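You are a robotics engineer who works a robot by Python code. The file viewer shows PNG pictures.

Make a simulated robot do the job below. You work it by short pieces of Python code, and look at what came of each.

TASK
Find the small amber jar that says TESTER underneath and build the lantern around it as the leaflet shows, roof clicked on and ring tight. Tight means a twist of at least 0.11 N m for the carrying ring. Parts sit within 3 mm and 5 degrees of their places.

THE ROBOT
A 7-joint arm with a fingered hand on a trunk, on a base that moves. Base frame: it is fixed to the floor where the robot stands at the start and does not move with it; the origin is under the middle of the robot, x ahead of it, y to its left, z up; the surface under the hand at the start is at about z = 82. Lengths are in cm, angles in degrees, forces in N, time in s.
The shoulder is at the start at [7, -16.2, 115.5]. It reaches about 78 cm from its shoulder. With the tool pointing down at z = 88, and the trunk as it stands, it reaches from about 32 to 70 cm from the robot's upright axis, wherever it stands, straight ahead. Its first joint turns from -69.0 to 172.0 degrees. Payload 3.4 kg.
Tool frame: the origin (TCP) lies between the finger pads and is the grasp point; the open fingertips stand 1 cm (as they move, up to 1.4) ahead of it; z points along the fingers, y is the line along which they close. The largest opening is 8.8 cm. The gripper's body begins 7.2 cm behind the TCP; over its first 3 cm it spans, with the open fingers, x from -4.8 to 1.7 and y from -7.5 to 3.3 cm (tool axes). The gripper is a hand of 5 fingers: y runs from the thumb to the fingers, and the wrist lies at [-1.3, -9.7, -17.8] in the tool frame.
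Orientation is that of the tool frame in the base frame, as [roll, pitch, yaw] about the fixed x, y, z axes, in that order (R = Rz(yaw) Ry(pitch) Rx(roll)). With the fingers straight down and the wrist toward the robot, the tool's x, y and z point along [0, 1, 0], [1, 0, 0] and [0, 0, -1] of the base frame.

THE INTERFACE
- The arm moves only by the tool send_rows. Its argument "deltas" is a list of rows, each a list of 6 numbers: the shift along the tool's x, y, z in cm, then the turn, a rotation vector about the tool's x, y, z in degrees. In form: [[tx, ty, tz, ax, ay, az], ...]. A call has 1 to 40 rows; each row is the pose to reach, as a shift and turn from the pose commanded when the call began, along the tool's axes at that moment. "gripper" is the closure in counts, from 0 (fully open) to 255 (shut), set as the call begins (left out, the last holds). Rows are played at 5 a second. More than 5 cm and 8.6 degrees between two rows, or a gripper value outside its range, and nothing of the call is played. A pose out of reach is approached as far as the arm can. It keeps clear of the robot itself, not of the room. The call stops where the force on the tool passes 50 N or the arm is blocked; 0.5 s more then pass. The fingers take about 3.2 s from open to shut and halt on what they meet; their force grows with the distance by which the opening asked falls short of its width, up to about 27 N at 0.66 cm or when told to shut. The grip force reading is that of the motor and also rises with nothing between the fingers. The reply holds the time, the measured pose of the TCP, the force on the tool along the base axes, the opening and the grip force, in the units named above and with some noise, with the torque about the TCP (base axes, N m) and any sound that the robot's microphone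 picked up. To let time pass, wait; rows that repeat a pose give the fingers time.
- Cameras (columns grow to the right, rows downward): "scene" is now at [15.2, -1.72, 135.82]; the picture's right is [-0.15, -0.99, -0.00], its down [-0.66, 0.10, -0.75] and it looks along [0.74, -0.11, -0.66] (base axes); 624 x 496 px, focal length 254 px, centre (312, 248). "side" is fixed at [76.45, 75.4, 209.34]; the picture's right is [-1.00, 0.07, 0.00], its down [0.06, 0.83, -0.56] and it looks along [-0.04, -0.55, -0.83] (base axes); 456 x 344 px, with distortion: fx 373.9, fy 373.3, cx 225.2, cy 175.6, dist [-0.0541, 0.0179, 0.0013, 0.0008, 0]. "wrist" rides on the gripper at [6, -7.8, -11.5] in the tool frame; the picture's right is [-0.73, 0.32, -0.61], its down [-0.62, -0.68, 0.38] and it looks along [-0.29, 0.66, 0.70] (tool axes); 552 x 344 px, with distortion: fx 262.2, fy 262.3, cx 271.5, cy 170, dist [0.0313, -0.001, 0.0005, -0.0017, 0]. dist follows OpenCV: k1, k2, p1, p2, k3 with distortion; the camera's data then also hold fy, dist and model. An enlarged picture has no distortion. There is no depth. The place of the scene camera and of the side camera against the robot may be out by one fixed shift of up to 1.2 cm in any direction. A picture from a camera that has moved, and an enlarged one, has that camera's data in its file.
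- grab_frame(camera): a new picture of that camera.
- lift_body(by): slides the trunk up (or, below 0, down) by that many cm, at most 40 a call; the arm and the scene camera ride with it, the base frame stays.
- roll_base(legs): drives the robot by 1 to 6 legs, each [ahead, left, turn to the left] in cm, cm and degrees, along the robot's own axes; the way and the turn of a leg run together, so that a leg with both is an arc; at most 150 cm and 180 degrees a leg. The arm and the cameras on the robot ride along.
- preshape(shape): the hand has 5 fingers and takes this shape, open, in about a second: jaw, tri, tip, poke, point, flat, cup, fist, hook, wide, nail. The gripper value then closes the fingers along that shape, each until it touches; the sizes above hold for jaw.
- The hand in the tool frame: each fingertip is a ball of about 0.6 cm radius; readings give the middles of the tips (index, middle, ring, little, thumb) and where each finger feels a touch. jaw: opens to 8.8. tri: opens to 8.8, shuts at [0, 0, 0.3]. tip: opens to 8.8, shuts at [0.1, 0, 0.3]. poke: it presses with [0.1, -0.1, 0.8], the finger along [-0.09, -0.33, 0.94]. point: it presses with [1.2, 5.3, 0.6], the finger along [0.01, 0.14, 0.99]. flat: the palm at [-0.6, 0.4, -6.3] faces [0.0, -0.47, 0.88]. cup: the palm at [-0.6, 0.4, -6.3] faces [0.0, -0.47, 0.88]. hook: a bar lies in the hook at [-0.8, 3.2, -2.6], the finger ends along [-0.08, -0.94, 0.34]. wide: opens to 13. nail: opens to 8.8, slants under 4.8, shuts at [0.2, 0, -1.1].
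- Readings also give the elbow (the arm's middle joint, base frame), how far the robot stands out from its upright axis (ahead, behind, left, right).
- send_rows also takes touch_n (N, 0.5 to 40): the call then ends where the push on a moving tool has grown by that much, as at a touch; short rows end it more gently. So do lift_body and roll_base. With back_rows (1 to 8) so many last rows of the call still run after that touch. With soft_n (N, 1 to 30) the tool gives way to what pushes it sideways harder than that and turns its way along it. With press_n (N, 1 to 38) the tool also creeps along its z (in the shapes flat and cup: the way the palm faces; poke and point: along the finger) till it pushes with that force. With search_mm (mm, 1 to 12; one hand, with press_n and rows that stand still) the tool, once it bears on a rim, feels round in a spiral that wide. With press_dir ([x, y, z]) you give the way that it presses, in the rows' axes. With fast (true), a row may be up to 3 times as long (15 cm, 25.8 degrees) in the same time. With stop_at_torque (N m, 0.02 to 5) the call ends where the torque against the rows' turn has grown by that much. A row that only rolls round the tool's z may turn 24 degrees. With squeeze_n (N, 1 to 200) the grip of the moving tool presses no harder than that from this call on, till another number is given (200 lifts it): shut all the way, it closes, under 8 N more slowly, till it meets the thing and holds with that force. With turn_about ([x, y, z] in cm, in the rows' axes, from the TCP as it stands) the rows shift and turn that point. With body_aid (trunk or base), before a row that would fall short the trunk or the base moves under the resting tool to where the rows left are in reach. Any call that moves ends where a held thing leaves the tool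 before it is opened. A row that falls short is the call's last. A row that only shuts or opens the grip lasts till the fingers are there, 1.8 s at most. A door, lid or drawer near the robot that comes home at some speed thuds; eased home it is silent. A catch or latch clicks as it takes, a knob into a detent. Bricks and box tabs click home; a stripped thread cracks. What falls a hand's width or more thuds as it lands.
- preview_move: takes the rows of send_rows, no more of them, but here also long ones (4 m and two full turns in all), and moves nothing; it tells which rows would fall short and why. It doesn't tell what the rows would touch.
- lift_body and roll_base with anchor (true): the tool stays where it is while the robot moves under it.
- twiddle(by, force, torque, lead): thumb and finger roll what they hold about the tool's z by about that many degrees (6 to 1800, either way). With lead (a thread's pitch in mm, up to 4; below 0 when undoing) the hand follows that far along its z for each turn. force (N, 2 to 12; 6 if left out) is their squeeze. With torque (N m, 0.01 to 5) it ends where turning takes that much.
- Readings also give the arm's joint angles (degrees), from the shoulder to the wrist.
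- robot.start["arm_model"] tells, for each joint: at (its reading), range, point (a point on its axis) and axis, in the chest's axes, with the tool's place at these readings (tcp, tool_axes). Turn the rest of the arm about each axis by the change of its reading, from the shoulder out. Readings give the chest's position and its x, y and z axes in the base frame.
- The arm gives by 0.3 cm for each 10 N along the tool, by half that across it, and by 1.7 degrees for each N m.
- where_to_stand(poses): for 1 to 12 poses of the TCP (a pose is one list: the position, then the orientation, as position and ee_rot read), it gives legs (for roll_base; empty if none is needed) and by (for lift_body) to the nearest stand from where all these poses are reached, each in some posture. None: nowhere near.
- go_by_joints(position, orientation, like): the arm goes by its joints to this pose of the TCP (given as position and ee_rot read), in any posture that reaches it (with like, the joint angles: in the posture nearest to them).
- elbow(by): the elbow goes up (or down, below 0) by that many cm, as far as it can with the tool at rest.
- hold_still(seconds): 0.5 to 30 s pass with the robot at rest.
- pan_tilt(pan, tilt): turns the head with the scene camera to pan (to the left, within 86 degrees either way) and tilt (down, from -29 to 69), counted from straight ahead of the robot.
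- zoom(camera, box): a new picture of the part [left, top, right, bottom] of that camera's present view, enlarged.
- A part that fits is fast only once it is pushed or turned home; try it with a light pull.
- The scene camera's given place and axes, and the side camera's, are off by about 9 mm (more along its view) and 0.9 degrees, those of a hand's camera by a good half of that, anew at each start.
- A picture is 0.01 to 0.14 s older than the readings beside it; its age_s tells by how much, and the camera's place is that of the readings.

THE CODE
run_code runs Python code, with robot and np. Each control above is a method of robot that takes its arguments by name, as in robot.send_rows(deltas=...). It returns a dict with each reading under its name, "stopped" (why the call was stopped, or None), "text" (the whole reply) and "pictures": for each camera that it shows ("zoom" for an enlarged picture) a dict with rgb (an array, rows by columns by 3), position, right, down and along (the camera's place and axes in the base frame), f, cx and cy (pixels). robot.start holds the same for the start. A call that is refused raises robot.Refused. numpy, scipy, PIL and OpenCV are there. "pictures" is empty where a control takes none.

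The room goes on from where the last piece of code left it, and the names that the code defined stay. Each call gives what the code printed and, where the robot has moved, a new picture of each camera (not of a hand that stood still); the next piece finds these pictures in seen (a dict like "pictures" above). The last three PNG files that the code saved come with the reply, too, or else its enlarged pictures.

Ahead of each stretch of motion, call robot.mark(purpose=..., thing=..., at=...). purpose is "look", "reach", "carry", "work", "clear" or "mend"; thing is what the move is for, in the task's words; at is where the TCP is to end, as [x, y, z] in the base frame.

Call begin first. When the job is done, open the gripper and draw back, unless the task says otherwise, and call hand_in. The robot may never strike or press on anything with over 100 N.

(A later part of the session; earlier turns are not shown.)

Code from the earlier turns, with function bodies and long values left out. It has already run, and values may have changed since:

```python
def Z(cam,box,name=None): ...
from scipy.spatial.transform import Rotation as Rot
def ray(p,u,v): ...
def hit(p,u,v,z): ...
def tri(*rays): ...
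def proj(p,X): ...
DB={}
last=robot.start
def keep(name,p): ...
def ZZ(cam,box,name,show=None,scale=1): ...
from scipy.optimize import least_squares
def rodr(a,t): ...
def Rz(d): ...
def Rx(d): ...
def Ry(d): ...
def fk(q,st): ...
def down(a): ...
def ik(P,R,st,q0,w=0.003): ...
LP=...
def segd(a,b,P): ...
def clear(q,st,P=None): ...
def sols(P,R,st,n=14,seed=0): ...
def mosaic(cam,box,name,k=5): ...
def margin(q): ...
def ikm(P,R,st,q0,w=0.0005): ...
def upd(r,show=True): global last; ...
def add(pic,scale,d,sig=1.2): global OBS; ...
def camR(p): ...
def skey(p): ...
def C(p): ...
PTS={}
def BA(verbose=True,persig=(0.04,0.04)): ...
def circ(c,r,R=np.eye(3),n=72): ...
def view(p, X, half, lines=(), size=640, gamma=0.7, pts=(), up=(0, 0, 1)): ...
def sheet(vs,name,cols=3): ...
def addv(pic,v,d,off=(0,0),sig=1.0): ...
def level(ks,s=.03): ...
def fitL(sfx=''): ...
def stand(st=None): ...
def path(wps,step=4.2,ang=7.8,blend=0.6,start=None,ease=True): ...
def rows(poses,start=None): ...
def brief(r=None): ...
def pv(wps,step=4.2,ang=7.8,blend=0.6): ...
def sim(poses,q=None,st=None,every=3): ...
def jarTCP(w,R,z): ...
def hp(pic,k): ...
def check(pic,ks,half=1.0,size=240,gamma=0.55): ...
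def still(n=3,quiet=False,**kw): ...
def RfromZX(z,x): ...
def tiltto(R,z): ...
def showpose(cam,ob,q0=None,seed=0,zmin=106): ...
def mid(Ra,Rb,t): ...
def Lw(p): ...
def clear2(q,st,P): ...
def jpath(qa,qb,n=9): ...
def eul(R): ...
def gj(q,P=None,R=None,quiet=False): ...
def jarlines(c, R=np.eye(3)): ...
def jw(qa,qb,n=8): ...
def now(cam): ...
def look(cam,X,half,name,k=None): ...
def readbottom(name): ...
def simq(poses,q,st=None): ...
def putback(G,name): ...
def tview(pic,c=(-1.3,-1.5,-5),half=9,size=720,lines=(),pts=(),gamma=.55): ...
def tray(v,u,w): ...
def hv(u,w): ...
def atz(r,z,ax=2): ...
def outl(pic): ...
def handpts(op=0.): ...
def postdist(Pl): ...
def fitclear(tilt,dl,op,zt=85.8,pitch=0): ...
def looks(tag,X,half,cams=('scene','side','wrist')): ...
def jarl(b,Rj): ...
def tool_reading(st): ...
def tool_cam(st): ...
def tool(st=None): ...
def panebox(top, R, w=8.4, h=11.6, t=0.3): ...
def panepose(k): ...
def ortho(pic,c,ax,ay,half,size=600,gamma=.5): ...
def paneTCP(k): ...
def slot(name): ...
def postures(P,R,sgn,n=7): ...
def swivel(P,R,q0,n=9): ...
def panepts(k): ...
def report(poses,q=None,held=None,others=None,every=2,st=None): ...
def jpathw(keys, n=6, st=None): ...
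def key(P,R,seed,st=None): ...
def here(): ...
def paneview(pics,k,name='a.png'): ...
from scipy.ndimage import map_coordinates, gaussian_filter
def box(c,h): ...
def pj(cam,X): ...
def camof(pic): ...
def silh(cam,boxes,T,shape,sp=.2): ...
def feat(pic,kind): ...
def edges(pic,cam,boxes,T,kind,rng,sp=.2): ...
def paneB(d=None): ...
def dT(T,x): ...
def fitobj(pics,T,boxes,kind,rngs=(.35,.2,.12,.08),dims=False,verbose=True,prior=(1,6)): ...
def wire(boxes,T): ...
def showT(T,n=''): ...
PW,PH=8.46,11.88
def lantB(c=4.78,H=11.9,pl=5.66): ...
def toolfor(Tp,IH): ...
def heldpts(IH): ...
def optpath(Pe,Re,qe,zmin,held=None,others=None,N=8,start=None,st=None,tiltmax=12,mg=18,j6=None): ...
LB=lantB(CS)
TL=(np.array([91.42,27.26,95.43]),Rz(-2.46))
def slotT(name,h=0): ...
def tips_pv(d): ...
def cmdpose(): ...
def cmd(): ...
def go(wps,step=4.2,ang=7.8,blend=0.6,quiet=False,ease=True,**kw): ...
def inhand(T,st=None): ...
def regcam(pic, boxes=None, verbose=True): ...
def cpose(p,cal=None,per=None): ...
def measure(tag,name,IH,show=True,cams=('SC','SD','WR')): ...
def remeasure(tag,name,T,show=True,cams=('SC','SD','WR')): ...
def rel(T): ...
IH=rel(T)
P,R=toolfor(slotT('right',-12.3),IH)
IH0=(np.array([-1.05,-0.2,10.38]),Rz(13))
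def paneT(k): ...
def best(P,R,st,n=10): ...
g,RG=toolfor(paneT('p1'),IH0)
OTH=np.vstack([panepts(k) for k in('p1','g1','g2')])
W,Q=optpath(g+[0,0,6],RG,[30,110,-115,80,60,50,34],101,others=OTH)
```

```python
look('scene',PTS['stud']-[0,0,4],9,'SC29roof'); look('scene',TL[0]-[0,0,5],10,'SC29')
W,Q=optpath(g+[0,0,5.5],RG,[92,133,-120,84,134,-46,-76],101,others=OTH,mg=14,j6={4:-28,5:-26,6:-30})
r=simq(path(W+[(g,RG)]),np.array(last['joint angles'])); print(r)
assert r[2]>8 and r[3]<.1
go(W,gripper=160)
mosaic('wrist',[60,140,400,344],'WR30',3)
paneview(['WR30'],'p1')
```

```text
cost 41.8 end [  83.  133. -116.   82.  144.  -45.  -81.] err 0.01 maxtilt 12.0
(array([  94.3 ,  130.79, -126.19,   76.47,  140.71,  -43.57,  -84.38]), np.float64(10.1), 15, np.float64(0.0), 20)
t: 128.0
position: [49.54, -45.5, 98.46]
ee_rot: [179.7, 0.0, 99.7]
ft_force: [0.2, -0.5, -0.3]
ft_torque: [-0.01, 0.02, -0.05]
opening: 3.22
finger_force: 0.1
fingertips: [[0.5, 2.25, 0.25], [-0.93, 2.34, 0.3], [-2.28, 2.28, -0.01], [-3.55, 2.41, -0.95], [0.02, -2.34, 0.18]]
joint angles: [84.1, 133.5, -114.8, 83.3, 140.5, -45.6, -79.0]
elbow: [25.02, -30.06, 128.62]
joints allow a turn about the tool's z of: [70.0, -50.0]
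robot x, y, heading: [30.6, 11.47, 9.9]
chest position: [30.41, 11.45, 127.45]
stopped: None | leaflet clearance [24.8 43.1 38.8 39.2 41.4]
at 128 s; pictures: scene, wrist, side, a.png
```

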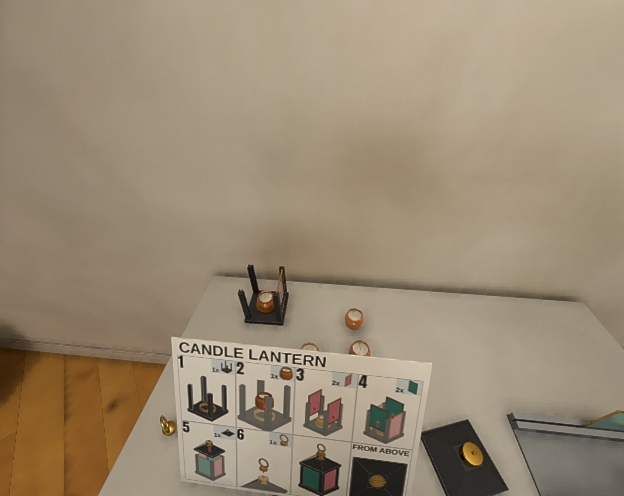

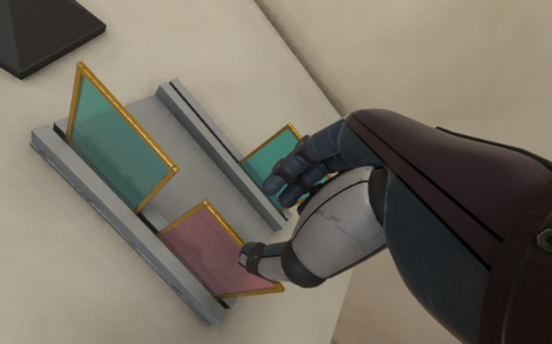

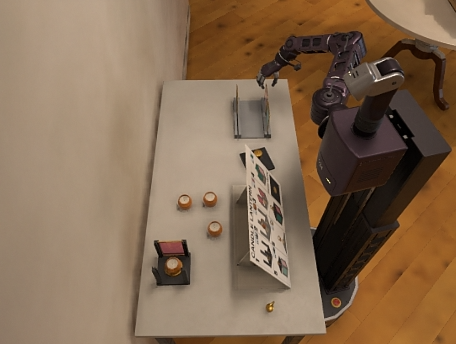

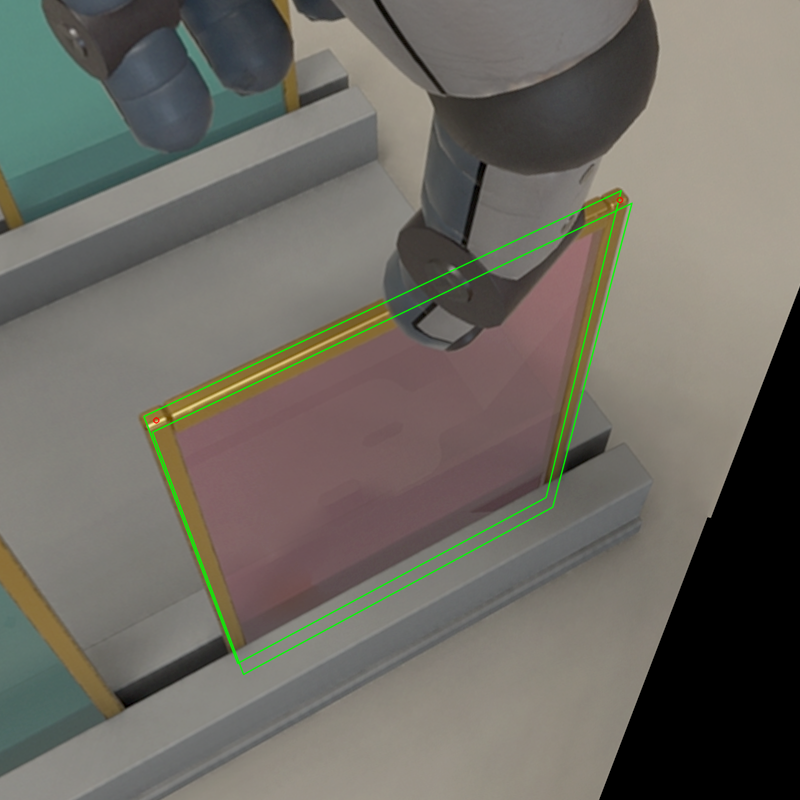

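```python
def pickpane(k,tag,thing,dest):
    g,RG=toolfor(paneT(k),IH0)
    go([(g,RG)],step=2.5,quiet=True); print(last['position'],g,last['stopped'])
    still(1,gripper=255,squeeze_n=200)
    robot.mark(purpose='carry',thing=thing,at=toolfor(slotT(dest,-11.9),IH0)[0].tolist())
    go([(g+[0,0,4],RG)],step=1.6)
    mosaic('wrist',[140,130,370,320],'WR'+tag,3); look('side',g,9,'SD'+tag)
    P,R=cmd(); T=fitobj(['WR'+tag,'SD'+tag],(P+R@IH0[0],R@IH0[1]),paneB(),'gold',(.5,.3,.15,.08))
    sheet([view(p,T[0]+[0,0,7],7,wire(paneB(),T),600,.7) for p in ['WR'+tag,'SD'+tag]],'a.png')
    IH=inhand(T); showT(IH,'inhand'); return IH
IH=pickpane('p1','31','second pink pane','left')
```

```text
[49.6, -45.47, 92.89] [ 49.51 -45.53  92.88] None
t: 131.3
position: [49.63, -45.5, 92.91]
ee_rot: [179.6, 0.0, 99.7]
ft_force: [0.0, 0.1, 0.0]
mean force: [0.2, 0.03, 0.17]
ft_torque: [-0.01, -0.05, 0.04]
opening: 0.0
finger_force: 27.1
fingertips: [[0.5, 0.37, 0.39], [-0.61, 0.23, 0.15], [-2.4, -0.18, -0.01], [-3.55, 0.1, -1.0], [0.18, -0.77, 0.21]]
touch: [[0.61, 0.08, 0.39], [-0.42, -0.13, 0.4], [-2.24, -0.53, 0.03], -, [0.05, -0.26, 0.27]]
joint angles: [93.9, 130.9, -126.0, 77.3, 141.0, -43.0, -84.6]
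elbow: [26.5, -30.56, 124.44]
joints allow a turn about the tool's z of: [70.0, -50.0]
robot x, y, heading: [30.6, 11.47, 9.9]
chest position: [30.47, 11.42, 127.63]
stopped: None | leaflet clearance [24.9 41.4 38.3 38.  40.9]
t: 132.8
position: [49.6, -45.42, 96.88]
ee_rot: [-179.8, -0.1, 99.2]
ft_force: [0.5, 0.9, -0.5]
ft_torque: [0.03, -0.02, 0.01]
opening: 0.0
finger_force: 26.5
fingertips: [[0.5, 0.37, 0.39], [-0.98, 0.07, 0.07], [-2.26, -0.36, -0.02], [-3.54, 0.02, -1.01], [0.12, -0.63, 0.17]]
touch: [[0.6, 0.2, 0.41], [-0.9, -0.34, 0.09], [-2.11, -0.6, -0.1], -, [0.1, -0.37, 0.13]]
joint angles: [86.4, 132.5, -117.9, 81.9, 140.4, -44.4, -79.8]
elbow: [25.52, -30.23, 127.43]
joints allow a turn about the tool's z of: [70.0, -50.0]
robot x, y, heading: [30.6, 11.47, 9.9]
chest position: [30.46, 11.43, 127.63]
stopped: None | leaflet clearance [24.9 42.6 38.7 38.8 41.3]
  WR31 191 med 0.15 mad 0.15;  SD31 148 med -0.02 mad 0.25; sd [0.   0.01 0.01 0.04 0.03 0.06] []
inhand [-0.96 -1.29 10.2 ] [ 4.72 -1.07 16.72]
at 133 s; pictures: scene, wrist, side, a.png
```

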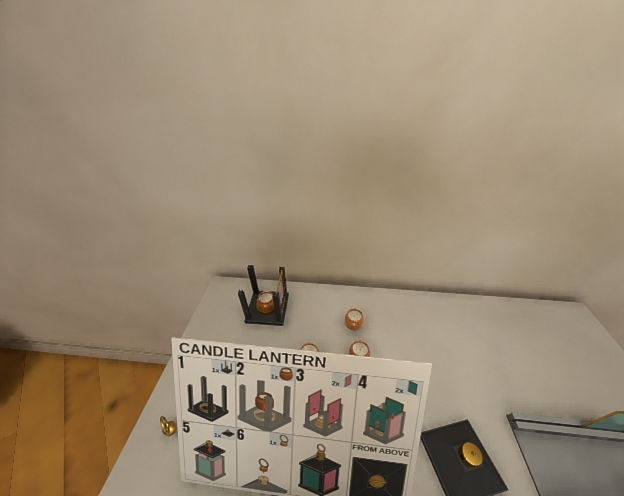

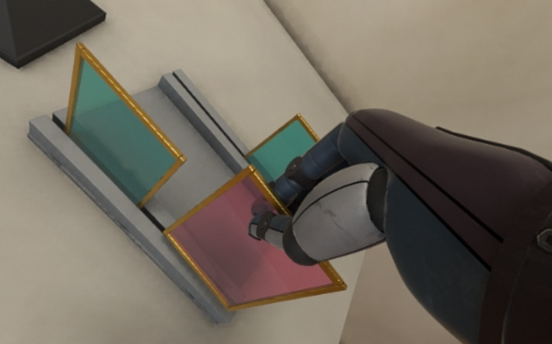

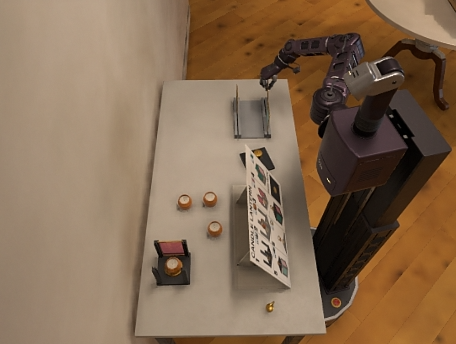

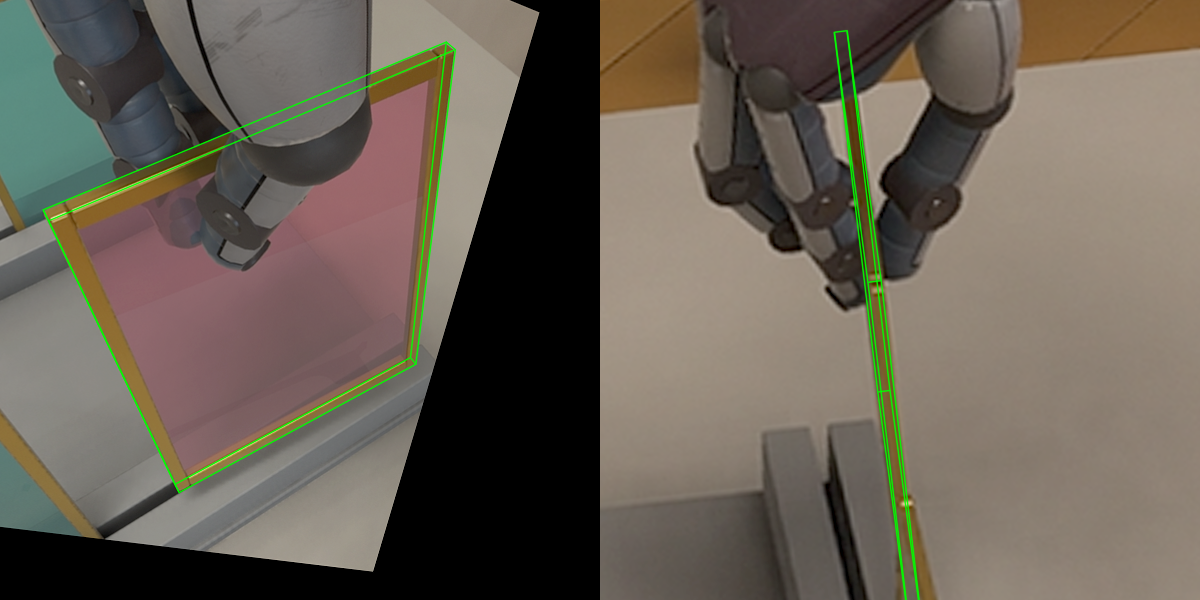

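```python
OTH2=np.vstack([panepts(k) for k in('g1','g2')])
hv_=toolfor(slotT('left',3.2),IH); ax0=np.array([30.6,11.55,0])
pre=(ax0+Rz(-25)@(hv_[0]-ax0),Rz(-25)@hv_[1])
P0,R0=cmd(); up=P0+[0.5,0,10.5]; ku=key(up,R0,last['joint angles'])
W2,Q2=optpath(*pre,[90,39,-100,60,128,-57,-57],107.5,held=heldpts(IH),others=OTH2,start=ku,mg=12,j6={2:-35,3:-35,4:-38})
W2=[(up,R0)]+W2
qe=report(path(W2),held=heldpts(IH),others=OTH2); r=pv(W2)
st35=(30.66,11.75,35,127.5)
report(path([toolfor(slotT('left',-11.9),IH)],start=hv_),q=qe,st=st35)
```

```text
cost 37.4 end [ 88.  40. -90.  58. 125. -63. -61.] err 0.01 maxtilt 13.0
 0 [ 49.7 -45.4  98.9] [  83  133 -114   84  141  -45  -78] e0.0 m13 leaf 24.9 lant 56.0 oth 3.4 | held leaf 37.6 lant 74.6 jars 50.2 oth 2.7
 2 [ 50.8 -45.1 106.3] [  74  136 -101   88  141  -50  -72] e0.0 m11 leaf 24.9 lant 56.0 oth 8.9 | held leaf 37.4 lant 74.1 jars 50.1 oth 2.8
 4 [ 57.1 -41.8 107.5] [ 73 132 -96  94 140 -46 -67] e0.0 m15 leaf 24.9 lant 56.0 oth 9.7 | held leaf 33.6 lant 68.3 jars 44.3 oth 6.5
 6 [ 64.  -37.5 107.5] [ 72 125 -93 100 138 -39 -64] e0.0 m22 leaf 24.9 lant 56.0 oth 9.6 | held leaf 28.9 lant 61.4 jars 37.6 oth 3.7
 8 [ 70.5 -32.4 107.5] [ 71 116 -90 101 136 -35 -61] e0.0 m28 leaf 23.9 lant 54.6 oth 13.7 | held leaf 24.7 lant 54.3 jars 31.0 oth 11.7
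10 [ 76.3 -26.7 107.5] [ 70 105 -85  99 132 -36 -58] e0.0 m31 leaf 20.7 lant 47.8 oth 19.1 | held leaf 21.6 lant 47.1 jars 24.9 oth 20.7
12 [ 81.6 -20.4 107.5] [ 72  91 -82  94 128 -43 -56] e0.0 m36 leaf 18.7 lant 40.9 oth 26.0 | held leaf 20.4 lant 40.1 jars 19.8 oth 29.7
14 [ 86.2 -13.6 107.8] [ 76  77 -81  85 124 -51 -55] e0.0 m30 leaf 17.6 lant 34.2 oth 25.6 | held leaf 21.2 lant 33.2 jars 15.0 oth 38.3
16 [ 90.   -6.3 108.5] [ 80  62 -82  76 122 -58 -55] e0.0 m23 leaf 17.9 lant 27.4 oth 27.2 | held leaf 23.5 lant 26.6 jars 12.1 oth 46.6
18 [ 92.7   1.4 108.9] [ 85  47 -86  64 122 -62 -58] e0.0 m18 leaf 15.0 lant 20.6 oth 31.0 | held leaf 25.4 lant 19.6 jars 12.2 oth 52.7
20 [ 93.6   4.9 108.9] [ 88  39 -91  57 125 -63 -61] e0.0 m17 leaf 14.2 lant 17.5 oth 33.2 | held leaf 26.0 lant 16.5 jars 12.9 oth 55.4
21 rows: every row is in reach
fingertips at the last pose, as now bent (base frame): [[93.0, 5.5, 108.6], [94.5, 4.9, 108.9], [95.6, 4.2, 109.0], [96.8, 4.2, 110.0], [93.1, 4.4, 108.7]]
 0 [ 90.5  32.2 107.2] [ 87  40 -92  58 127 -61 -62] e0.0 m19 leaf 12.4 lant 7.2
 2 [ 90.5  32.2 100.3] [ 80  38 -93  53 128 -57 -69] e0.0 m24 leaf 10.0 lant 0.3
 4 [90.5 32.2 94.8] [ 73  34 -91  45 130 -55 -77] e0.0 m25 leaf 7.6 lant -3.9
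 5 [90.5 32.2 93.8] [ 72  33 -90  43 130 -55 -79] e0.0 m22 leaf 7.1 lant -3.9
at 133 s; pictures: scene, wrist, side
```

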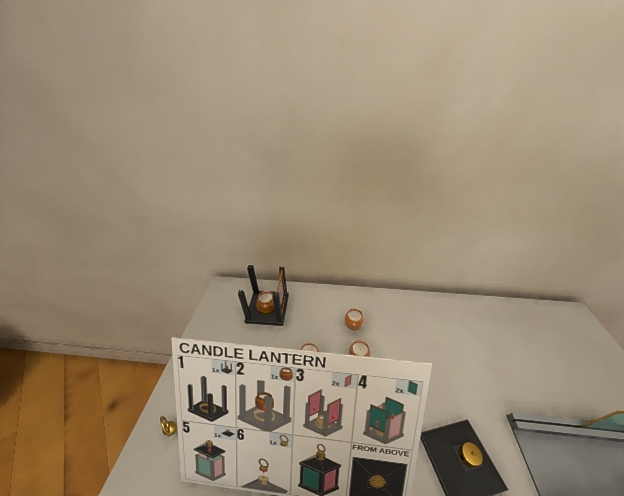

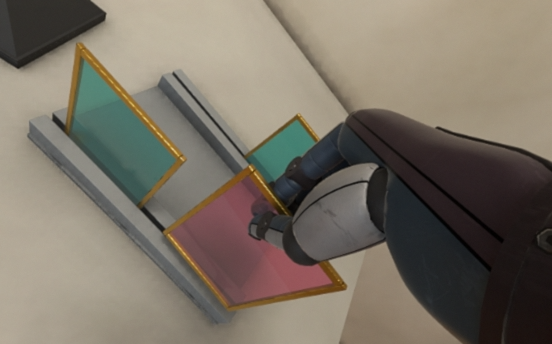

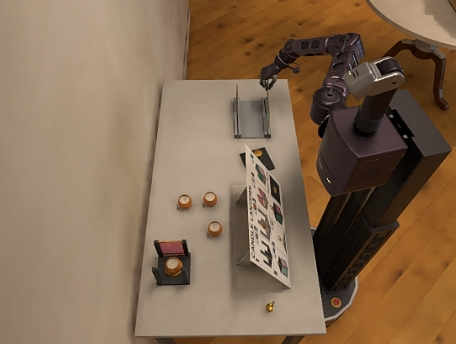

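```python
print('wall foot',hit(C('SD0'),401,94,0),hit(C('SC1'),0,190/.6,0),hit(C('SC1'),356/.6,327/.6,0))
pre=(pre[0]-[2,0,0],pre[1])
W2,Q2=optpath(*pre,[90,39,-100,60,128,-57,-57],107.5,held=heldpts(IH),others=OTH2,start=ku,mg=12,j6={2:-35,3:-35,4:-38})
go([(up,R0)]+W2,step=4,quiet=True); print(last['position'],last['joint angles'],last['stopped'])
if last['stopped'] is None:
    upd(robot.roll_base(legs=[[0,0,25]]),False); brief()
    T=measure('32','left',IH)
```

```text
wall foot [  91.82 -163.29    0.  ] [113.2 177.6   0. ] [108.05  93.84   0.  ]
cost 35.2 end [ 88.  44. -91.  67. 123. -60. -56.] err 0.01 maxtilt 13.0
[91.54, 4.87, 108.84] [82.3, 44.3, -79.0, 68.3, 114.5, -64.8, -52.7] None
t: 140.4
position: [88.87, 31.28, 108.9]
ee_rot: [175.0, 0.3, -165.7]
ft_force: [0.2, 0.6, -0.8]
ft_torque: [0.0, 0.03, 0.0]
opening: 0.0
finger_force: 26.9
fingertips: [[0.5, 0.37, 0.39], [-0.98, 0.24, 0.15], [-2.22, -0.05, 0.01], [-3.54, 0.02, -1.01], [0.06, -0.6, 0.23]]
touch: [[0.61, 0.07, 0.31], [-0.89, -0.21, 0.17], [-2.22, -0.48, -0.13], -, [0.01, -0.36, 0.17]]
joint angles: [82.3, 44.3, -79.0, 68.3, 114.6, -64.8, -52.7]
elbow: [76.2, 0.07, 125.24]
robot x, y, heading: [30.38, 11.49, 34.7]
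chest position: [30.8, 11.64, 127.61]
stopped: None | leaflet clearance [11.7 15.5 20.6 20.2 22.2]
 reg SC32 329 [ 0.   -0.02  1.45 -0.24  0.77  0.13] mad 0.23
 reg SD32 237 [ 0.01  0.   -0.    0.    0.03  0.02] mad 0.4
 reg WR32 276 [ 0.04 -0.04 -0.06 -0.    0.13 -0.04] mad 0.24
  SC32 142 med 0.02 mad 0.25;  SD32 157 med 0.25 mad 0.27;  WR32 162 med 0.18 mad 0.38; sd [0.01 0.   0.01 0.04 0.05 0.05] []
corner -1 along,across,depth [1.494, -0.773, -3.307]
corner 1 along,across,depth [1.482, -1.218, -3.272]
height 3.29 rot [ 0.44 -0.25 -3.01]
inhand [-1.01 -1.4  10.25] [ 5.43 -0.97 13.7 ]
at 140 s; pictures: scene, wrist, side, a.png
```

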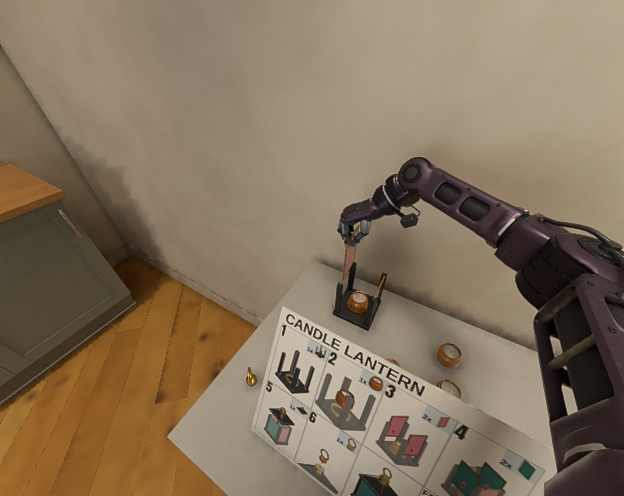

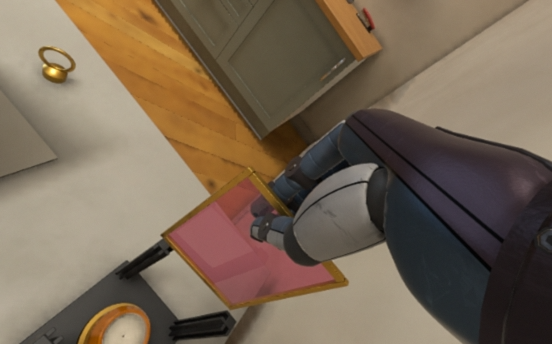

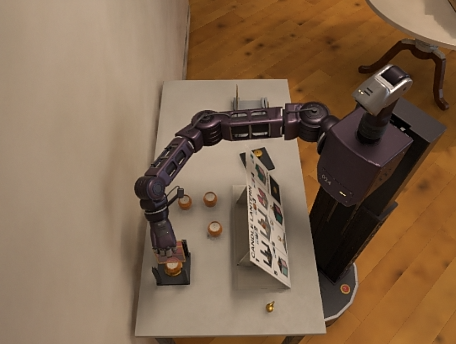

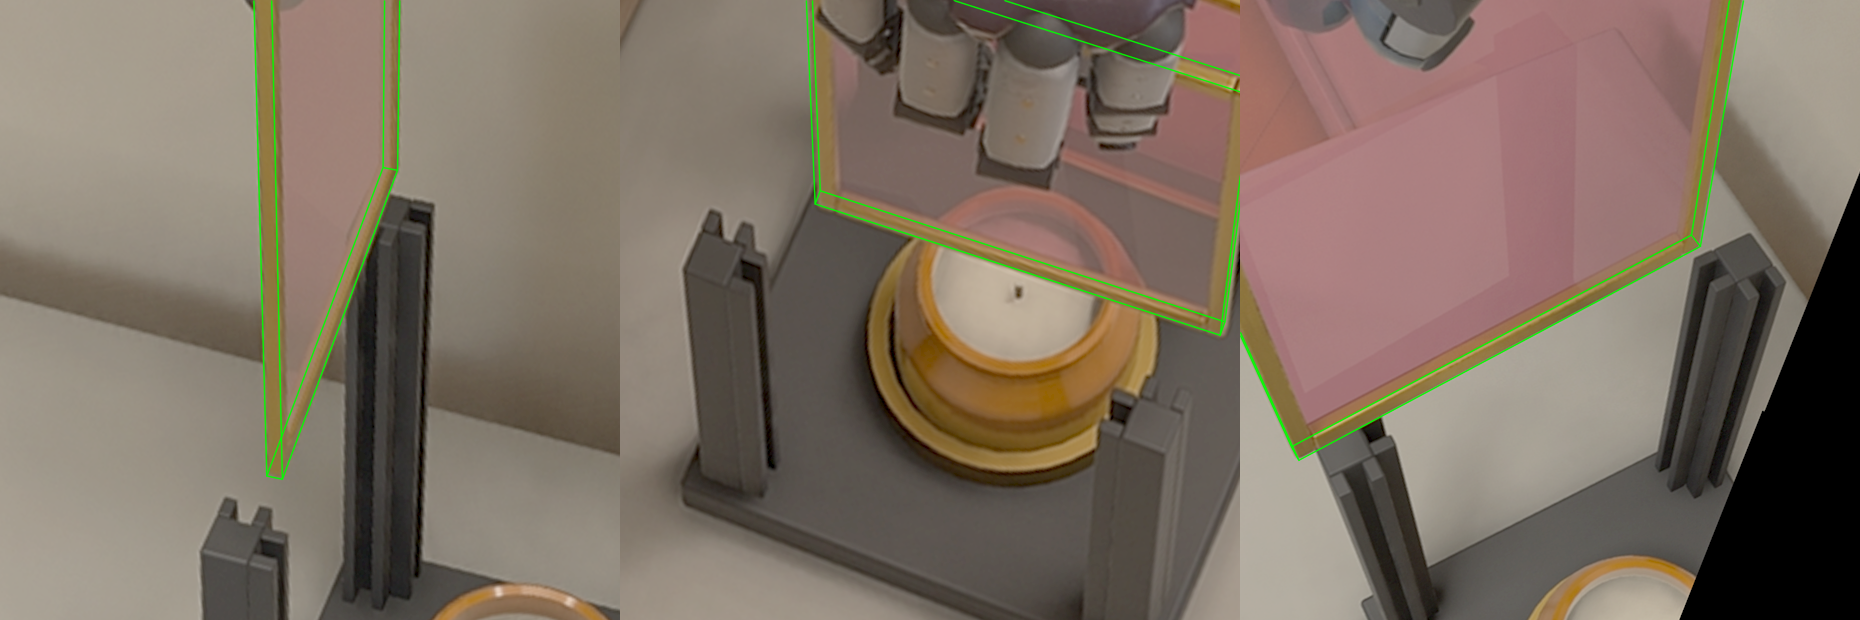

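```python
def regcam(pic,boxes=None,verbose=True):
    p=DB[pic]; p.pop('fix',None); boxes=LB if boxes is None else boxes
    cam0=camof(pic); x=np.zeros(6); pr=(.1,.12) if p['cam']=='wrist' else (.15,.1)
    mk=lambda x:(cam0[0]+x[:3],Rot.from_rotvec(np.radians(x[3:])).as_matrix()@cam0[1],cam0[2],cam0[3])
    for rg in(.25,.12,.08):
        cam=mk(x); D=np.linalg.norm(TL[0]-cam[0]); X,N,U=edges(pic,cam,boxes,TL,'dark',max(rg*cam[2]/D,2))
        G=feat(pic,'gold'); ok=np.ones(len(X),bool)
        for d in(-3,3): ok&=map_coordinates(G,[(U+N*d)[:,1],(U+N*d)[:,0]],order=1)<.45
        X,N,U=X[ok],N[ok],U[ok]; Xw=TL[0]+X@TL[1].T; w=np.where(X[:,2]>-1.5,1,.6)
        s=least_squares(lambda x:np.r_[w*((pj(mk(x),Xw)[0]-U)*N).sum(1),np.tile(np.r_[x[:3]/pr[0],x[3:]/pr[1]]*.2,100)],x,loss='cauchy',f_scale=.7+rg*5); x=s.x
    p['fix']=mk(x)[:2]
    if verbose: print(' reg',pic,len(X),x.round(2),'mad',np.median(np.abs(s.fun[:-600])).round(2))
T=remeasure('32','left',T,False); IH=rel(T)
go([toolfor(slotT('left',0.3),IH)],step=1.2,ang=2,quiet=True)
T=measure('33','left',IH)
```

```text
reg SC32 281 [-0.09  0.08  0.05 -0.    0.01 -0.02] mad 0.23
 reg SD32 238 [ 0.03  0.   -0.02 -0.    0.04  0.03] mad 0.26
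 reg WR32 273 [ 0.01 -0.04 -0.06 -0.01  0.08 -0.02] mad 0.03
  SC32 160 med -0.0 mad 0.26;  SD32 161 med 0.26 mad 0.5;  WR32 163 med 0.18 mad 0.19; sd [0.01 0.   0.01 0.03 0.05 0.04] []
corner -1 along,across,depth [1.503, -0.77, -3.298]
corner 1 along,across,depth [1.491, -1.22, -3.262]
height 3.28 rot [ 0.46 -0.25 -3.04]
inhand [-1.   -1.4  10.26] [ 5.45 -0.97 13.67]
 reg SC33 280 [-0.08  0.07  0.04 -0.    0.01 -0.03] mad 0.24
 reg SD33 245 [ 0.02  0.   -0.01 -0.01  0.03  0.02] mad 0.23
 reg WR33 301 [ 0.06 -0.04 -0.03  0.05 -0.09 -0.03] mad 0.11
  SC33 173 med 0.24 mad 0.27;  SD33 84 med 0.48 mad 0.78;  WR33 165 med 0.37 mad 0.39; sd [0.01 0.   0.01 0.03 0.06 0.05] []
corner -1 along,across,depth [0.011, 0.025, -0.232]
corner 1 along,across,depth [0.011, -0.017, -0.24]
height 0.24 rot [ 0.3   0.05 -0.29]
inhand [-1.11 -1.39 10.2 ] [ 5.4  -0.94 13.35]
at 142 s; pictures: scene, wrist, side, a.png
```

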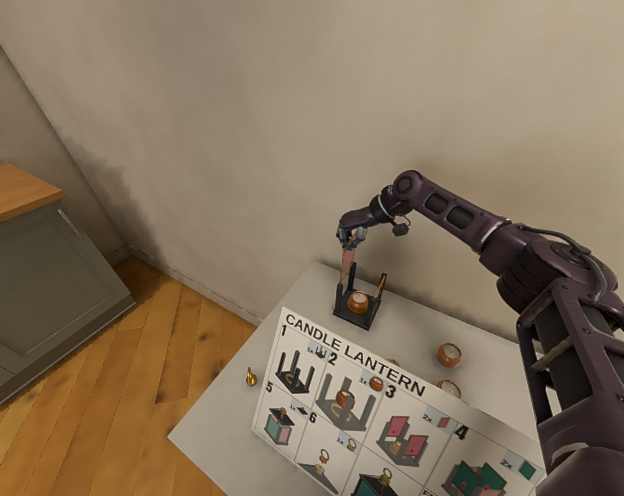

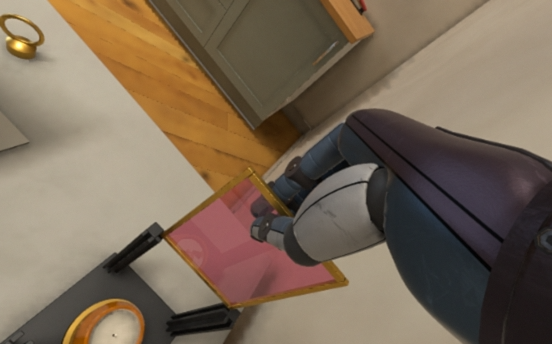

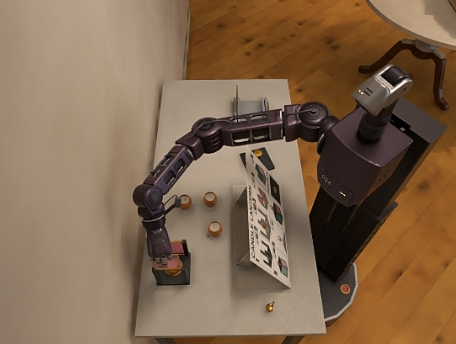

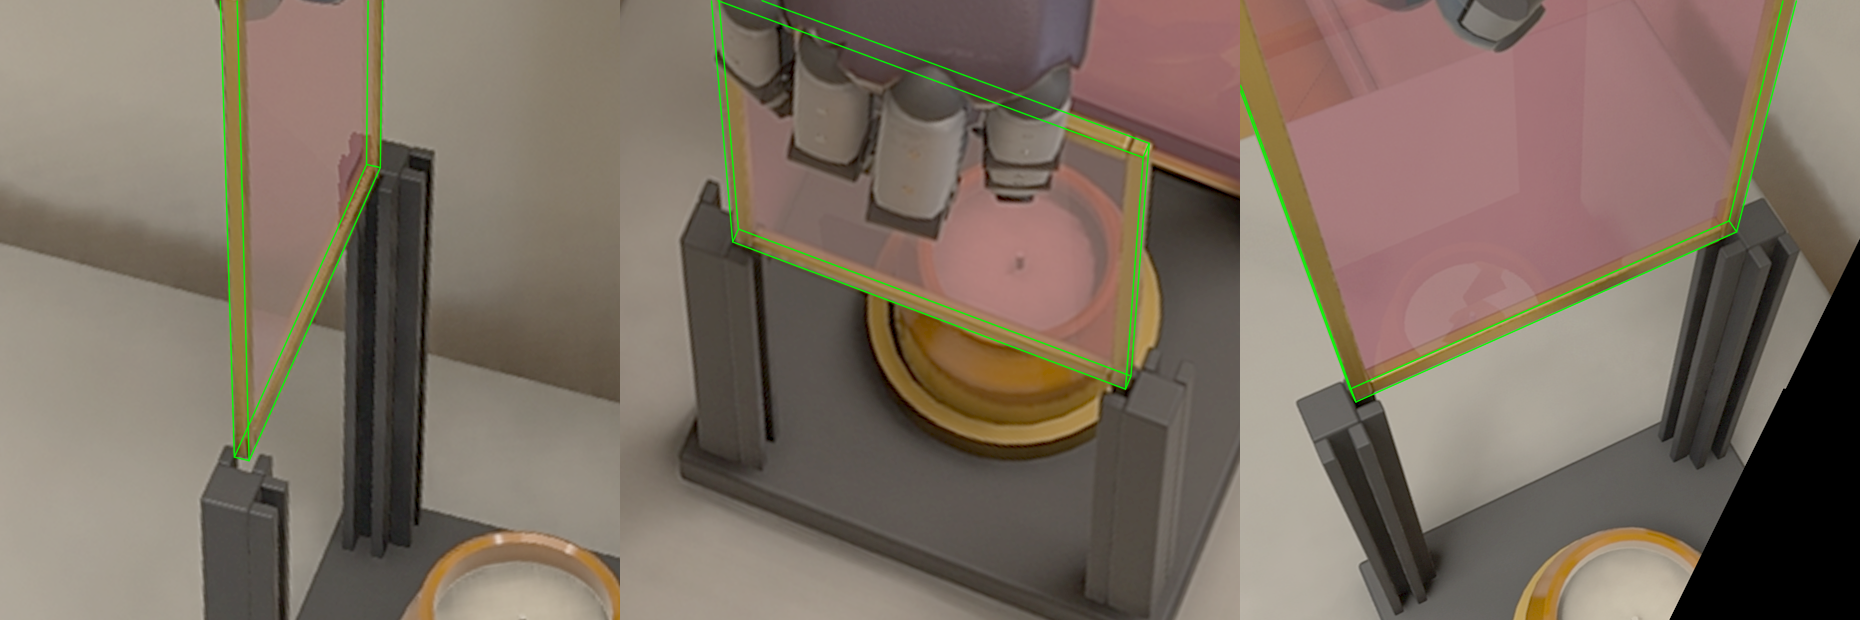

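```python
def insert(name,T,thing,tag):
    IH=rel(T); h0=T[0][2]-TL[0][2]
    robot.mark(purpose='work',thing=thing+' into the grooves',at=toolfor(slotT(name,-11.9),IH)[0].tolist())
    hs=np.r_[max(h0-.1,.1),np.linspace(-.1,-1,4),np.linspace(-1.5,-11.4,21),[-11.7,-12,-12.3]]
    upd(robot.send_rows(deltas=rows([toolfor(slotT(name,h),IH) for h in hs],cmd()),touch_n=4),False); brief()
    d=(cmd()[0]+cmd()[1]@IH[0]-TL[0])[2]; print('depth by command',d)
    if d<-11.7: release(thing,tag)
    return IH
def release(thing,tag):
    P0,R0=cmd()
    robot.mark(purpose='clear',thing=thing,at=(P0+[0,0,6]).tolist())
    still(1,gripper=170,quiet=True); print(last['opening'])
    go([(P0+[0,0,6],R0)],step=3,quiet=True)
    looks(tag,TL[0]-[0,0,5],10,('scene','side'))
    sheet([view(p+tag,TL[0]-[0,0,5],9,(),700,.55) for p in('SC','SD')],'a.png')
    showT(fitobj(['SD'+tag],TL,LB,'dark',(.2,.12,.08)))
IH=insert('left',T,'second pink pane','34')
```

```text
t: 148.3
position: [90.48, 32.27, 93.64]
ee_rot: [174.5, 0.4, -169.1]
ft_force: [0.8, 0.5, 0.8]
ft_torque: [-0.01, 0.01, -0.07]
opening: 0.0
finger_force: 26.7
fingertips: [[0.54, 0.26, 0.38], [-0.59, 0.18, 0.07], [-2.22, -0.05, 0.01], [-3.54, 0.02, -1.01], [0.06, -0.6, 0.23]]
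touch: [[0.61, 0.04, 0.31], [-0.5, -0.16, 0.08], [-2.18, -0.44, -0.07], -, [0.0, -0.37, 0.21]]
joint angles: [66.1, 34.7, -76.5, 48.9, 115.9, -55.1, -70.0]
elbow: [74.76, 4.18, 117.14]
joints allow a turn about the tool's z of: [30.0, -10.0]
robot x, y, heading: [30.38, 11.49, 34.7]
chest position: [30.71, 11.84, 127.45]
stopped in row 29: the force on the tool changed by as much as was asked; the commanded pose now lies on the row's line, as far along as the tool got
stopped: stopped in row 29: the force on the tool changed by as much as was asked; the commanded pose now lies on the row's line, as far along as the tool got | leaflet clearance [ 5.7  8.4 22.2 17.7 24.3]
depth by command -12.102876759927256
2.9
  SD34 244 med 0.04 mad 0.06; sd [0.01 0.04 0.09 0.24 0.1  0.07] []
 [91.44 27.21 95.36] [ 0.13 -0.02 -2.46]
at 151 s; pictures: scene, wrist, side, a.png
```

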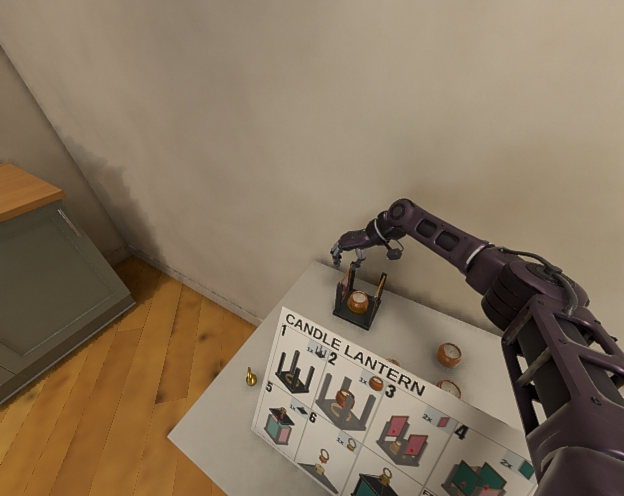

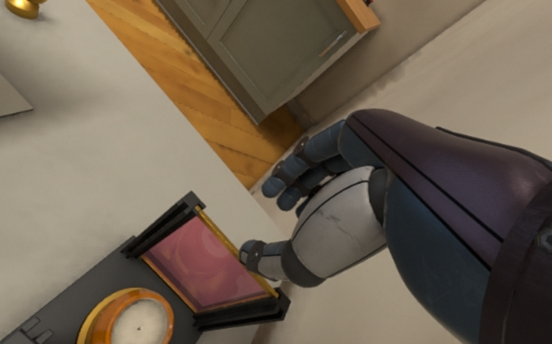

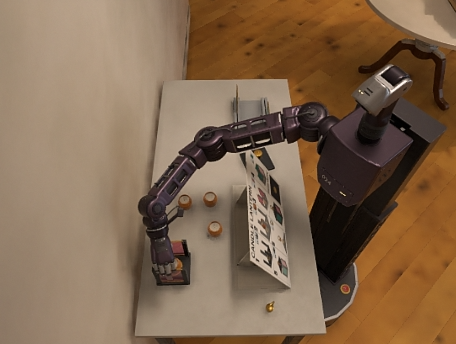

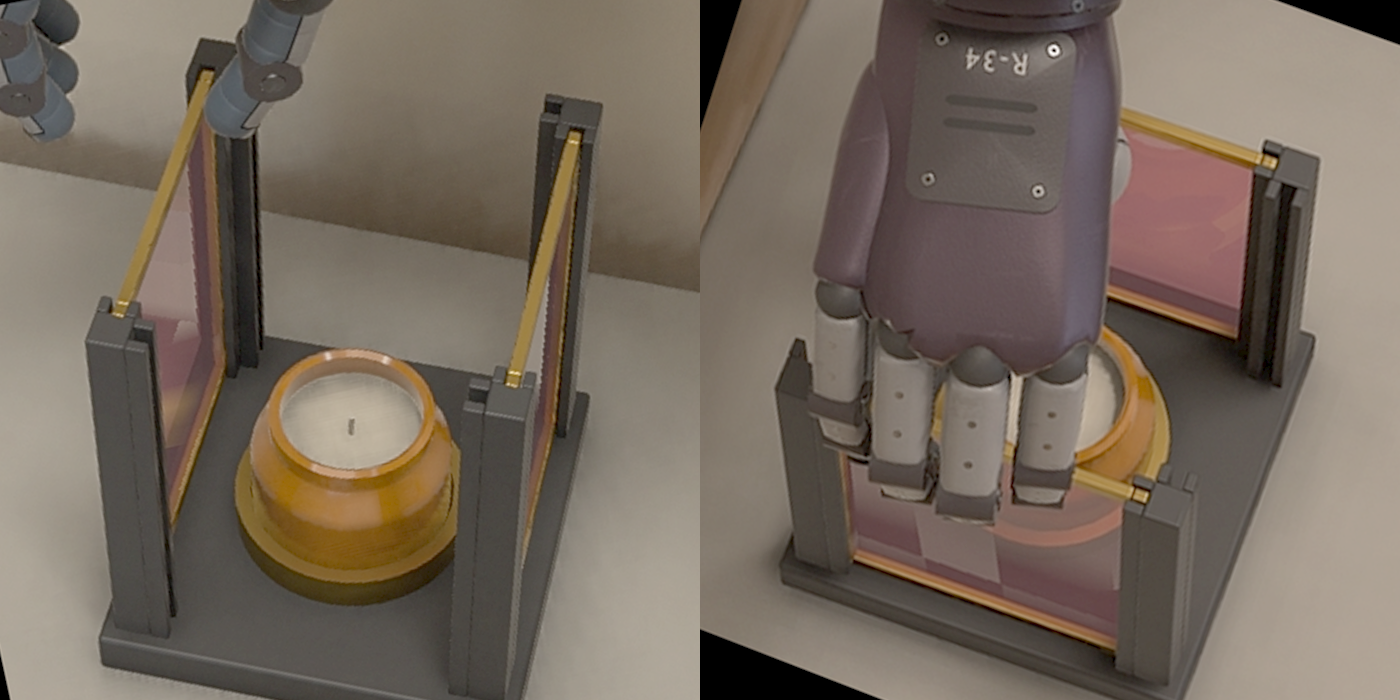

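```python
IH0=(np.array([-1.0,-0.25,10.38]),Rz(13.5))
for h in (12,16):
    s=(30.7,11.75,h,127.5)
    for k in ('g1','g2'): print(h,k,best(*toolfor(paneT(k),IH0),s))
    for n in('far','near'):
        for z in(2,-11.9): print(h,n,z,best(*toolfor(slotT(n,z),IH0),s))
    for a in(40,70): print(h,'roof',a,best(np.array([56.75,-17.1,87.3]),down(a),s),best(TL[0]+[0,0,5],down(a-16),s))
```

```text
12 g1 [(30, [22, 114, -117, 107, 76, 41, 7], np.float64(24.2)), (9, [80, 138, -129, 107, 141, -20, -79], np.float64(24.2))]
12 g2 [(41, [27, 101, -103, 65, 36, 40, 61], np.float64(23.9)), (21, [127, 124, -126, 65, 107, -56, -62], np.float64(23.8))]
12 far 2 [None, (26, [97, 3, -112, 52, 78, -55, 60], np.float64(15.3))]
12 far -11.9 [None, (15, [79, -3, -111, 35, 67, -44, 59], np.float64(6.9))]
12 near 2 [None, (25, [109, 7, -122, 85, 72, -56, 89], np.float64(13.1))]
12 near -11.9 [None, (26, [87, 5, -121, 75, 52, -54, 95], np.float64(6.6))]
12 roof 40 [(21, [51, 101, -124, 123, 109, 14, -54], np.float64(8.0)), (1, [83, 110, -146, 123, 3, -4, 47], np.float64(8.0))] [None, (32, [92, 11, -115, 71, 65, -46, 66], np.float64(12.6))]
12 roof 70 [(29, [35, 99, -103, 115, -8, 15, 44], np.float64(7.0)), (17, [69, 102, -130, 115, 143, -17, -109], np.float64(7.0))] [(1, [104, 3, -146, 64, -33, 16, 164], np.float64(13.2)), (39, [85, 16, -101, 64, 85, -40, 9], np.float64(10.7))]
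16 g1 [(25, [18, 112, -122, 105, 81, 50, 6], np.float64(23.6)), (4, [82, 143, -129, 105, 141, -23, -81], np.float64(23.6))]
16 g2 [(34, [22, 100, -109, 63, 50, 47, 54], np.float64(22.8)), (22, [117, 125, -125, 63, 117, -52, -67], np.float64(23.2))]
16 far 2 [None, (28, [101, 9, -119, 58, 80, -52, 65], np.float64(16.3))]
16 far -11.9 [None, (25, [84, 3, -122, 45, 71, -41, 68], np.float64(9.1))]
16 near 2 [None, (24, [110, 12, -123, 89, 70, -57, 92], np.float64(13.1))]
16 near -11.9 [None, (25, [88, 11, -121, 79, 50, -56, 98], np.float64(6.6))]
16 roof 40 [(22, [45, 103, -123, 122, 100, 20, -43], np.float64(8.0)), (1, [81, 115, -146, 122, -26, -2, 75], np.float64(8.0))] [None, (33, [92, 18, -114, 75, 61, -48, 68], np.float64(12.6))]
16 roof 70 [(29, [41, 102, -113, 115, 8, 16, 29], np.float64(7.0)), (10, [76, 108, -137, 115, 143, -19, -111], np.float64(7.0))] [None, (43, [87, 22, -104, 69, 84, -38, 14], np.float64(11.4))]
at 151 s; pictures: none, as the robot has not moved
```

```python
g,RG=toolfor(paneT('g2'),IH0)
robot.mark(purpose='reach',thing='green pane',at=g.tolist())
upd(robot.roll_base(legs=[[0,0,-18.7]]),False); print(last['position'],last['robot x, y, heading'],last['stopped'])
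OTH=np.vstack([panepts(k) for k in('g1','g2')])
W,Q=optpath(g+[0,0,5.5],RG,[25,105,-105,70,50,47,54],100.5,others=OTH,j6={4:-17,5:8,6:28})
qe=report(path(W+[(g,RG)]),others=OTH); pv(W+[(g,RG)]);
```

```text
[93.82, 11.73, 99.56] [30.51, 11.63, 15.9] None
cost 61.3 end [  4. 108. -96.  69.  54.  51.  54.] err 0.02 maxtilt 13.0
 0 [93.5  9.7 99.8] [ 70  44 -76  63 112 -55 -57] e0.0 m25 leaf 8.5 lant 9.0 oth 30.2
 2 [ 91.7   1.6 100.5] [ 68  61 -78  81 106 -43 -42] e0.0 m37 leaf 13.2 lant 17.3 oth 26.1
 4 [ 88.7  -6.2 100.5] [ 65  76 -81  95  98 -33 -27] e0.0 m48 leaf 11.1 lant 25.1 oth 24.8
 6 [ 84.8 -13.6 100.5] [ 62  90 -84 104  87 -23 -12] e0.0 m40 leaf 9.6 lant 32.7 oth 25.8
 8 [ 80.4 -20.6 100.5] [ 59 102 -89 108  85 -14  -6] e0.0 m35 leaf 11.6 lant 40.1 oth 23.3
10 [ 75.7 -27.5 100.5] [  78  113 -107  106  109  -14  -34] e0.0 m33 leaf 16.7 lant 47.7 oth 15.5
12 [ 71.3 -34.6 100.5] [  92  122 -113   97  121  -28  -52] e0.0 m24 leaf 23.4 lant 54.1 oth 8.1
14 [ 66.6 -41.5 100. ] [  95  125 -113   84  126  -40  -60] e0.0 m22 leaf 23.6 lant 54.1 oth 2.5
16 [ 62.7 -46.1  96.4] [ 100  122 -120   68  130  -48  -68] e0.0 m24 leaf 23.6 lant 54.1 oth -2.4
18 [ 62.5 -46.4  92.9] [ 110  122 -128   63  129  -48  -72] e0.0 m18 leaf 23.4 lant 54.1 oth -3.6
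19 rows: every row is in reach
fingertips at the last pose, as now bent (base frame): [[64.4, -45.6, 92.6], [64.7, -47.0, 92.5], [65.0, -48.3, 92.9], [65.3, -49.5, 93.9], [60.4, -46.8, 92.7]]
at 152 s; pictures: scene, wrist, side
```

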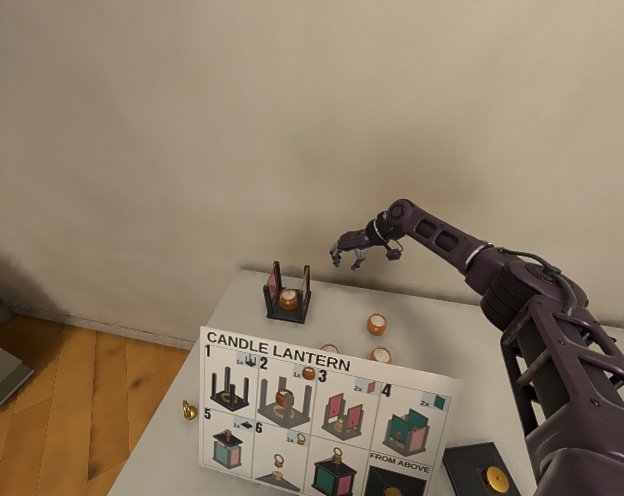

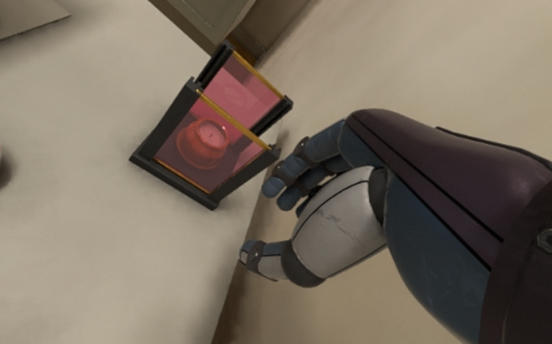

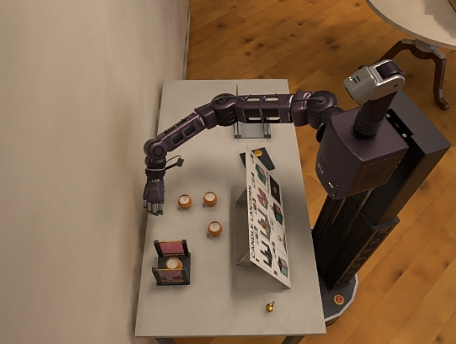

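```python
W,Q=optpath(g+[0,0,5.5],RG,[100,123,-118,70,128,-48,-66],100.5,others=OTH,j6={4:-27,5:-26,6:-31})
r=simq(path(W+[(g,RG)]),np.array(last['joint angles'])); print(r)
assert r[2]>8 and r[3]<.1
go(W,gripper=160)
mosaic('wrist',[100,140,400,344],'WR35',3)
paneview(['WR35'],'g2')
```

```text
cost 36.0 end [  84.  120. -116.   69.  146.  -44.  -74.] err 0.01 maxtilt 12.0
(array([ 103.77,  119.55, -130.31,   62.68,  138.76,  -44.33,  -76.13]), np.float64(8.3), 17, np.float64(0.0), 20)
t: 157.6
position: [62.62, -46.36, 98.39]
ee_rot: [180.0, -0.3, 99.8]
ft_force: [0.4, 0.1, 1.2]
ft_torque: [0.02, 0.03, 0.01]
opening: 3.22
finger_force: 0.1
fingertips: [[0.54, 2.27, 0.26], [-0.86, 2.25, 0.41], [-2.33, 2.28, 0.07], [-3.62, 2.43, -1.01], [-0.03, -2.34, 0.17]]
joint angles: [87.9, 121.3, -115.5, 70.5, 139.6, -44.8, -70.4]
elbow: [36.03, -32.52, 126.99]
joints allow a turn about the tool's z of: [190.0, -40.0]
robot x, y, heading: [30.51, 11.63, 15.9]
chest position: [30.45, 11.51, 127.78]
stopped: None | leaflet clearance [23.9 37.3 38.2 35.3 40.3]
at 158 s; pictures: scene, wrist, side, a.png
```

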